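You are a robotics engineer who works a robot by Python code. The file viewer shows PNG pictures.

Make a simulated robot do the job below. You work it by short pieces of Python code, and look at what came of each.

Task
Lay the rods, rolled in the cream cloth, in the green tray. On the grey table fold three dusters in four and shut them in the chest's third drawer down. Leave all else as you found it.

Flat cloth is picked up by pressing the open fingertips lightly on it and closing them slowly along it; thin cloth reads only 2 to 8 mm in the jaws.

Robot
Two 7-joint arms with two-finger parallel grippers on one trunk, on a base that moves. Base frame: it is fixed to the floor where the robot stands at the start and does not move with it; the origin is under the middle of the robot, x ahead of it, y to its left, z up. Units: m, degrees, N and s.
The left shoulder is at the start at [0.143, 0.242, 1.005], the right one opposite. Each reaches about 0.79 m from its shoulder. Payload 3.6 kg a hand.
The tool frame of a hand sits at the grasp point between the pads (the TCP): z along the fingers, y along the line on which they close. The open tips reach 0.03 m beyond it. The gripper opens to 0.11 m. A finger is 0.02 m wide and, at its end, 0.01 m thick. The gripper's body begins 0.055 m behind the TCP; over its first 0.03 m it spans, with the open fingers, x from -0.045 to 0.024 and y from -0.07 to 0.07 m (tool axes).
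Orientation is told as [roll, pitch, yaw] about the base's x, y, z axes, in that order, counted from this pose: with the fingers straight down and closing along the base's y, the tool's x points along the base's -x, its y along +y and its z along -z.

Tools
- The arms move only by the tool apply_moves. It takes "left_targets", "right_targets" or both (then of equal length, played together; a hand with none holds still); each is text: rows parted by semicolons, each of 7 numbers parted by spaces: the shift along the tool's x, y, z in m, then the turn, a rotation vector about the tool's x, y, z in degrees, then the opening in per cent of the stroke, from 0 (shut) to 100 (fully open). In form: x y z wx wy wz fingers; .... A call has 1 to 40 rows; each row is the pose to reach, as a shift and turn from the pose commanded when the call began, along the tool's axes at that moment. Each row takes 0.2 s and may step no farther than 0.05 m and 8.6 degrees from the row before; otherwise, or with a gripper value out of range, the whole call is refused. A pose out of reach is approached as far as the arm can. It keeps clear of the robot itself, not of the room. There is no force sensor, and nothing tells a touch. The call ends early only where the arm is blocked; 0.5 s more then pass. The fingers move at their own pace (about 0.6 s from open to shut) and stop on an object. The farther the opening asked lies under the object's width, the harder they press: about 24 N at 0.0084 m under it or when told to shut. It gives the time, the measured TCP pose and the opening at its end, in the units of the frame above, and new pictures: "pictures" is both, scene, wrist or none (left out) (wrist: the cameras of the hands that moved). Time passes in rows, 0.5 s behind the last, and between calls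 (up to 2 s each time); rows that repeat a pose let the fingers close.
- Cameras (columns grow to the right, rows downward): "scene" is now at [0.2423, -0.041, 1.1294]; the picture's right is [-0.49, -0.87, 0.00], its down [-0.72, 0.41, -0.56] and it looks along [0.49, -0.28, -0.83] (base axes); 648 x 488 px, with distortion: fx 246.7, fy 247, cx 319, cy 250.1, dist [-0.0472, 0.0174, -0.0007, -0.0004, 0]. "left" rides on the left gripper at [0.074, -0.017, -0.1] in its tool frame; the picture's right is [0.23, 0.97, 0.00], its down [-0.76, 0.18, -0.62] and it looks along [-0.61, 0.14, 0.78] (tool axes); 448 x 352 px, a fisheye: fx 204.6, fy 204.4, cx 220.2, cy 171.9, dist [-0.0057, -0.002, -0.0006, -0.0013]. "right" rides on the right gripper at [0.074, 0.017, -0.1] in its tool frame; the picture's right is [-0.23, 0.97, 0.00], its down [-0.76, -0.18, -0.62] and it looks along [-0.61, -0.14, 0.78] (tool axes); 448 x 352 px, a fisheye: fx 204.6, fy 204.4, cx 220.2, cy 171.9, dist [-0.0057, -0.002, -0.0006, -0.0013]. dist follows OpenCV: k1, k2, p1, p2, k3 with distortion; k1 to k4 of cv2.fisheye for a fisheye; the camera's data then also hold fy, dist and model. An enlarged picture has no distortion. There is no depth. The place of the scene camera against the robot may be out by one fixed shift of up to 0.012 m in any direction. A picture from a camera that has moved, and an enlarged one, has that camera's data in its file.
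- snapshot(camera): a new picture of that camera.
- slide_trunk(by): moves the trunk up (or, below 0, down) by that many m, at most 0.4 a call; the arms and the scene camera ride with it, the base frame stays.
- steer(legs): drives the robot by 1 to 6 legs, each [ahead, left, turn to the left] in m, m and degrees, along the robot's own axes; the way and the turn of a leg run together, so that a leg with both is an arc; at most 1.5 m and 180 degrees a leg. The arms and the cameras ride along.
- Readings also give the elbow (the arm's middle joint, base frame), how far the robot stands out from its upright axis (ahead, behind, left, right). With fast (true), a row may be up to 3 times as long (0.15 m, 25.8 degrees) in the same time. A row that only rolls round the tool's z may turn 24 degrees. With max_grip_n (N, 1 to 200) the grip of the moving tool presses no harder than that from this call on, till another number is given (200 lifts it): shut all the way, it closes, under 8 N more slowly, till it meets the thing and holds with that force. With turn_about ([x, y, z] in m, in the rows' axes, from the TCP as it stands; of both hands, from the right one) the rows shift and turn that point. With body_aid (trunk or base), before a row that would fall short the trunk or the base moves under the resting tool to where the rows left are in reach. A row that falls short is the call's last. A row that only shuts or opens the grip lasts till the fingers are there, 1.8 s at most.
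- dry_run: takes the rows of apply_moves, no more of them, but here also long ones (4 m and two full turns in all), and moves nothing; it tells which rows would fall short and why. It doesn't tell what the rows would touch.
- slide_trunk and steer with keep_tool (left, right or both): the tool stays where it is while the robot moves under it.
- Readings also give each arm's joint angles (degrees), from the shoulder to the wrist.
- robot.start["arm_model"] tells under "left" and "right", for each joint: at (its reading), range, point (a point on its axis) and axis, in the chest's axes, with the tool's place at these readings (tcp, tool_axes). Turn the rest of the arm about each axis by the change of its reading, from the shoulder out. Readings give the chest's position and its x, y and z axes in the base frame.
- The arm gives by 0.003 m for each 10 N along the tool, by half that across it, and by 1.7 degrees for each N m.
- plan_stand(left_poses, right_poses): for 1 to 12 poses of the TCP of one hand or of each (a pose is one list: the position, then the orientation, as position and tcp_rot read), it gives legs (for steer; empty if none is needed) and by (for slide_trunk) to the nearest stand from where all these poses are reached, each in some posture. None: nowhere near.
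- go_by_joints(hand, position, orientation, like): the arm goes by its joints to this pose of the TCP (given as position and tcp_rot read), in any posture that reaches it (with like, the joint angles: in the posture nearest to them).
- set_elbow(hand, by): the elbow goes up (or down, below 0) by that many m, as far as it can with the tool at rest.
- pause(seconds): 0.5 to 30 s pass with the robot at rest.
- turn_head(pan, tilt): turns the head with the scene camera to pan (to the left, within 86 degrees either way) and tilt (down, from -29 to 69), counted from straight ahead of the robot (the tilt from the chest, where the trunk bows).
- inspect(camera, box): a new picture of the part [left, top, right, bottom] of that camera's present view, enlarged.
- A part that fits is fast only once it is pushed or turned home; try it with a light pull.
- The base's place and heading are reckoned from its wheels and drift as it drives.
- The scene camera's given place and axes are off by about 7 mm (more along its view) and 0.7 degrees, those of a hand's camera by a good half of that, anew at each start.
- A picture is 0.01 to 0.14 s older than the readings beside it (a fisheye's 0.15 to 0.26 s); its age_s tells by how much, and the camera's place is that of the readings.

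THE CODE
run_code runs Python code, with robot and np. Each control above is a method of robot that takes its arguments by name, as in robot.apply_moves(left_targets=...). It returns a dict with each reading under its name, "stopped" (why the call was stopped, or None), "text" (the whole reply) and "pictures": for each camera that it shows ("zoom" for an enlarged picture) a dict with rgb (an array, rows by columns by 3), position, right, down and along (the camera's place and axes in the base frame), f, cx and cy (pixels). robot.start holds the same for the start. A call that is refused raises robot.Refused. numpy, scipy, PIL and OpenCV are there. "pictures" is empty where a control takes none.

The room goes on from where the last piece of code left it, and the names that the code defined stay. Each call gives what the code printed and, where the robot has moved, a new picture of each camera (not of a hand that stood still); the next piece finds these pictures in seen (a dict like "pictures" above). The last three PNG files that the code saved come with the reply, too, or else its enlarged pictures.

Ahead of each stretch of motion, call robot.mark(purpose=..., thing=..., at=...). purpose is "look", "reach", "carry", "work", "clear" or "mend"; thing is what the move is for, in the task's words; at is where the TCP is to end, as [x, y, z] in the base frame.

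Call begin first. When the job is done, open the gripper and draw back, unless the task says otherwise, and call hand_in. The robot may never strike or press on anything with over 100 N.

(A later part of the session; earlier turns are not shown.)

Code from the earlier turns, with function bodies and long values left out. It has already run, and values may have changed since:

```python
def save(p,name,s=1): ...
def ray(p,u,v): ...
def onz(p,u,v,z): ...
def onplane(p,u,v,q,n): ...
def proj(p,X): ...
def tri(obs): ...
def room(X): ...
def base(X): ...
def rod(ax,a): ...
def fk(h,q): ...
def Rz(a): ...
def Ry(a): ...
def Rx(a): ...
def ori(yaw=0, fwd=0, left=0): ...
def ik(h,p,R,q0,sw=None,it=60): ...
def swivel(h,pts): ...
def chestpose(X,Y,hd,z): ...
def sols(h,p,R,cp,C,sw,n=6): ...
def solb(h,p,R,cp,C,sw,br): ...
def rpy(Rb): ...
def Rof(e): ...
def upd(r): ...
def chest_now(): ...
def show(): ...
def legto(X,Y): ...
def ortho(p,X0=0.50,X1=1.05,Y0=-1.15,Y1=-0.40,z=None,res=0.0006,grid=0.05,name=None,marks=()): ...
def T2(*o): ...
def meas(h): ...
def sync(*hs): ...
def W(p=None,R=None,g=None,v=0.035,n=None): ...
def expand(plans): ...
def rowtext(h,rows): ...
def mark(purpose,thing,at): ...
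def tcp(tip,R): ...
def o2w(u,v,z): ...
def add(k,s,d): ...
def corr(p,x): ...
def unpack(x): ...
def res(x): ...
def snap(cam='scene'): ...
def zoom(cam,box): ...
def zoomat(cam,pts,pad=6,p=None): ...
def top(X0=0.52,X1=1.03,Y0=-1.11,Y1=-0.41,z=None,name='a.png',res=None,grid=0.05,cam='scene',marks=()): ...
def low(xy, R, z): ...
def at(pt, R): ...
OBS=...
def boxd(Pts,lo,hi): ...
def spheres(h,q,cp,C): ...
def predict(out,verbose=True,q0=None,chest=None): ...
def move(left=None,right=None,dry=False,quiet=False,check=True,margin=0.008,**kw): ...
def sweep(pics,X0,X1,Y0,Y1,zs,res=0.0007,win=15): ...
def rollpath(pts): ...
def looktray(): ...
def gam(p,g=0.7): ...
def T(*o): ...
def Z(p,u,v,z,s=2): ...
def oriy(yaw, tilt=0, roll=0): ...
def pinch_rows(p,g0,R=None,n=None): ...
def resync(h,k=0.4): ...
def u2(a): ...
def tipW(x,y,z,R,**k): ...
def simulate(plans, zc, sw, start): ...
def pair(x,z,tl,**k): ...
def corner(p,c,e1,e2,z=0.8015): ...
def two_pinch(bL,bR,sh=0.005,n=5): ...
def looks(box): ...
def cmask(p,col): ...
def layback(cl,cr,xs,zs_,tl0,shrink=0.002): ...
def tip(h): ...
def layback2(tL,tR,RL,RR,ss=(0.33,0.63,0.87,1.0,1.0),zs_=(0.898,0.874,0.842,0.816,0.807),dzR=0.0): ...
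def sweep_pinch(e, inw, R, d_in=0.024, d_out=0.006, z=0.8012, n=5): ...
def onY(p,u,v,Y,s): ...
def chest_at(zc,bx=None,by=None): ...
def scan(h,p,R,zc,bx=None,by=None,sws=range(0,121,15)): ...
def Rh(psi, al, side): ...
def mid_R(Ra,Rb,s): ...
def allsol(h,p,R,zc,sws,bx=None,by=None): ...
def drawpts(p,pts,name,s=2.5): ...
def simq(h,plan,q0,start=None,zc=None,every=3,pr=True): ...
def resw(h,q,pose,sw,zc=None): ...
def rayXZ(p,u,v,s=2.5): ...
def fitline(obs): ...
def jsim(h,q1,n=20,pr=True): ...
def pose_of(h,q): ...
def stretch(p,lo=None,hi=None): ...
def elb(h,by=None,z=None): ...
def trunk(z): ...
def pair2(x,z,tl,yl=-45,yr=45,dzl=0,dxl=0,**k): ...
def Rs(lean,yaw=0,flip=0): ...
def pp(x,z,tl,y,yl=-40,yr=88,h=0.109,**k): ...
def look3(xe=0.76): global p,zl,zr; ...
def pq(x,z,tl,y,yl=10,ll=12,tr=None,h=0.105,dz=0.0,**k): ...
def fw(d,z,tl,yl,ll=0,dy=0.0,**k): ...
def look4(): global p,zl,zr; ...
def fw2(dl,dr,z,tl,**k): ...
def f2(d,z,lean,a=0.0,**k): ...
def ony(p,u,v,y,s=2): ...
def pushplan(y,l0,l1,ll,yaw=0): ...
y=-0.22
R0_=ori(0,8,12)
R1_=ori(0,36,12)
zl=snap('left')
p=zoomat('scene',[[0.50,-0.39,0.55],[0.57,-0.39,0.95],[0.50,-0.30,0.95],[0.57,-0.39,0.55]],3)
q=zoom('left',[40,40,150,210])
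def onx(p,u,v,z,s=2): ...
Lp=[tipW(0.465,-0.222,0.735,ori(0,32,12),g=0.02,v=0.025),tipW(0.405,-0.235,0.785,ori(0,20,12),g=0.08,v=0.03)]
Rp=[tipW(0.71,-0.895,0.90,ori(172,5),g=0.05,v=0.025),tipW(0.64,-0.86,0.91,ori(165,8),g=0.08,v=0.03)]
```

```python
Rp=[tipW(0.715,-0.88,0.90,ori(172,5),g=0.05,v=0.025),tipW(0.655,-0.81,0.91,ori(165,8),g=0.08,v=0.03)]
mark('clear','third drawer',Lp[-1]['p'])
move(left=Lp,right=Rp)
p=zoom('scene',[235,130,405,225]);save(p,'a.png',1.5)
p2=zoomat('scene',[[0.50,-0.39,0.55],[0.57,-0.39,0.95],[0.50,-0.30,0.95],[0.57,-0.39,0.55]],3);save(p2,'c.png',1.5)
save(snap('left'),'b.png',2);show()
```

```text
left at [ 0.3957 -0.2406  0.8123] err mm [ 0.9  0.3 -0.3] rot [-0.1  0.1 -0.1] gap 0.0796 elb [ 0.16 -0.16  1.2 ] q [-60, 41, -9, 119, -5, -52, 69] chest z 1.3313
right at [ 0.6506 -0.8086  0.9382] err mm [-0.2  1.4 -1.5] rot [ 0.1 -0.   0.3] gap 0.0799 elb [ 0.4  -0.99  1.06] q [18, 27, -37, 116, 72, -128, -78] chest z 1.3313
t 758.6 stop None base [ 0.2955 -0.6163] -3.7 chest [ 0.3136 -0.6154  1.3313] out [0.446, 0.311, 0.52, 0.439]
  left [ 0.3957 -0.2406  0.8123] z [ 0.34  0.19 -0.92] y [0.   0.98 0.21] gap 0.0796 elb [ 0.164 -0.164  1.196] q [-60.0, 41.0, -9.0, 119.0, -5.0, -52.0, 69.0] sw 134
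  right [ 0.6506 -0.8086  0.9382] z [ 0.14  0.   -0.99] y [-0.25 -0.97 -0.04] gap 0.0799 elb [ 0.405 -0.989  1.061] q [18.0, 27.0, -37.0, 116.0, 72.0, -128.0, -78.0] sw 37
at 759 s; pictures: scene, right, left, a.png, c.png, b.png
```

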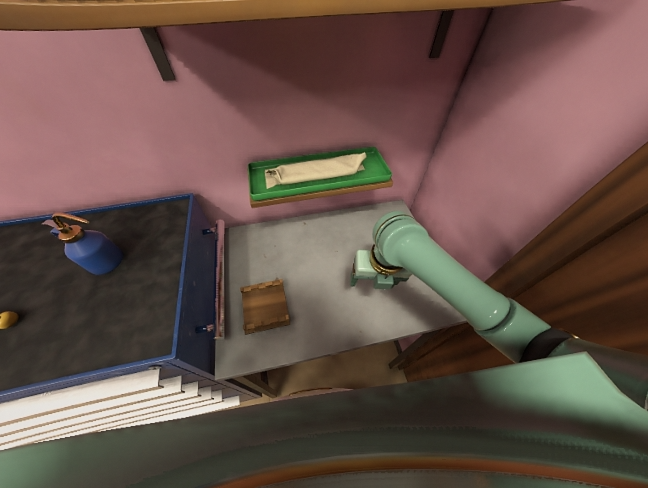

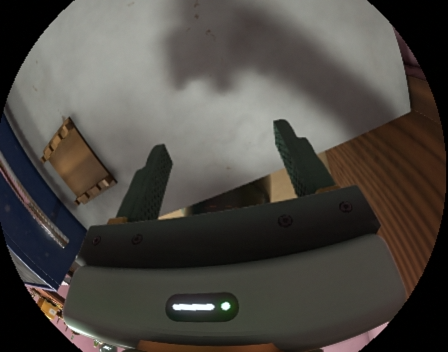

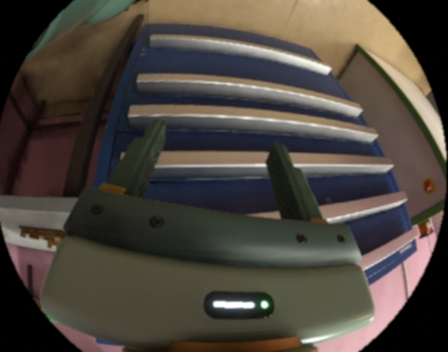

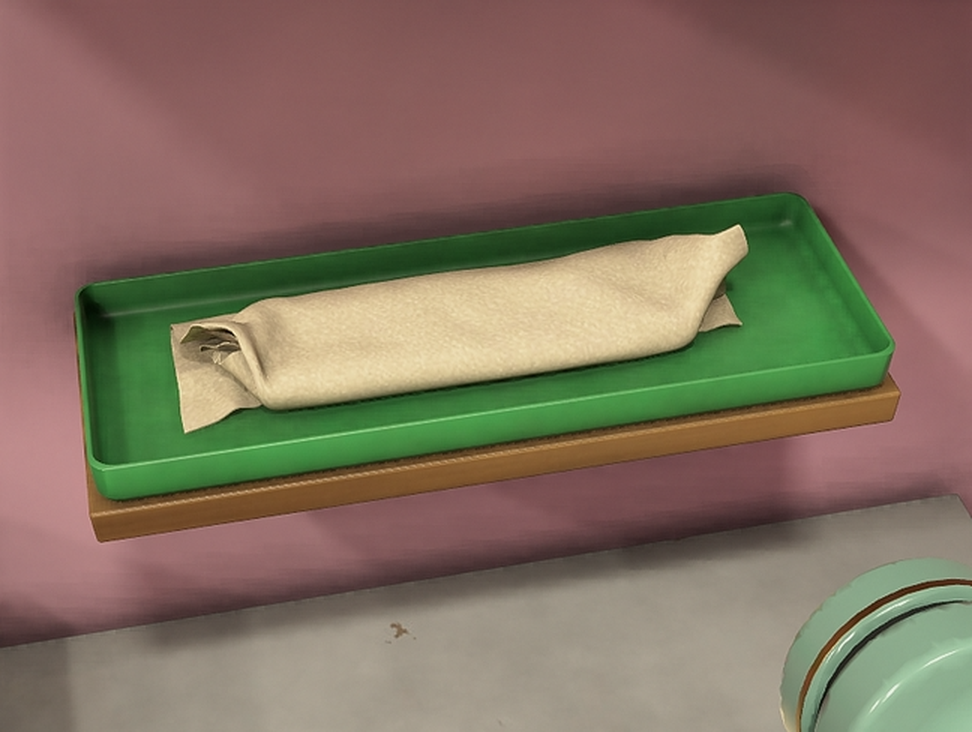

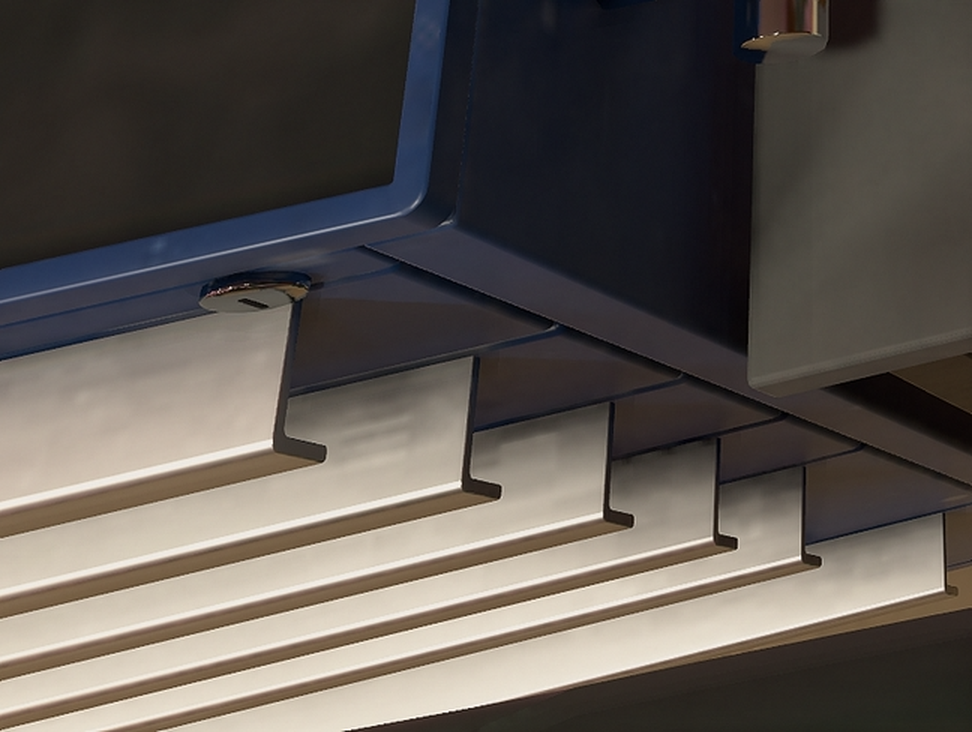

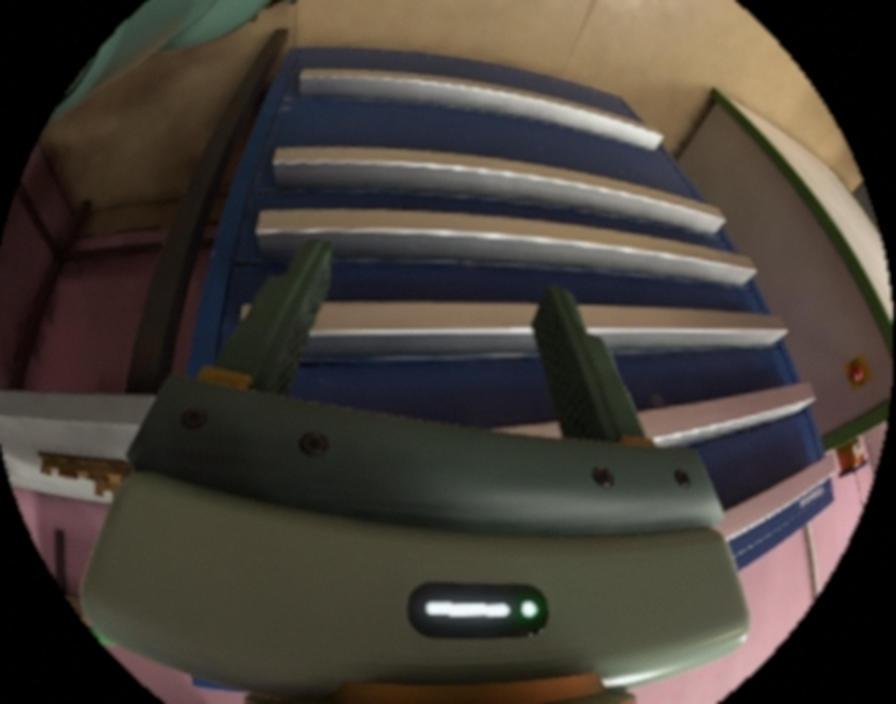

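Request:
hand_in()

```text
Handed in.
```

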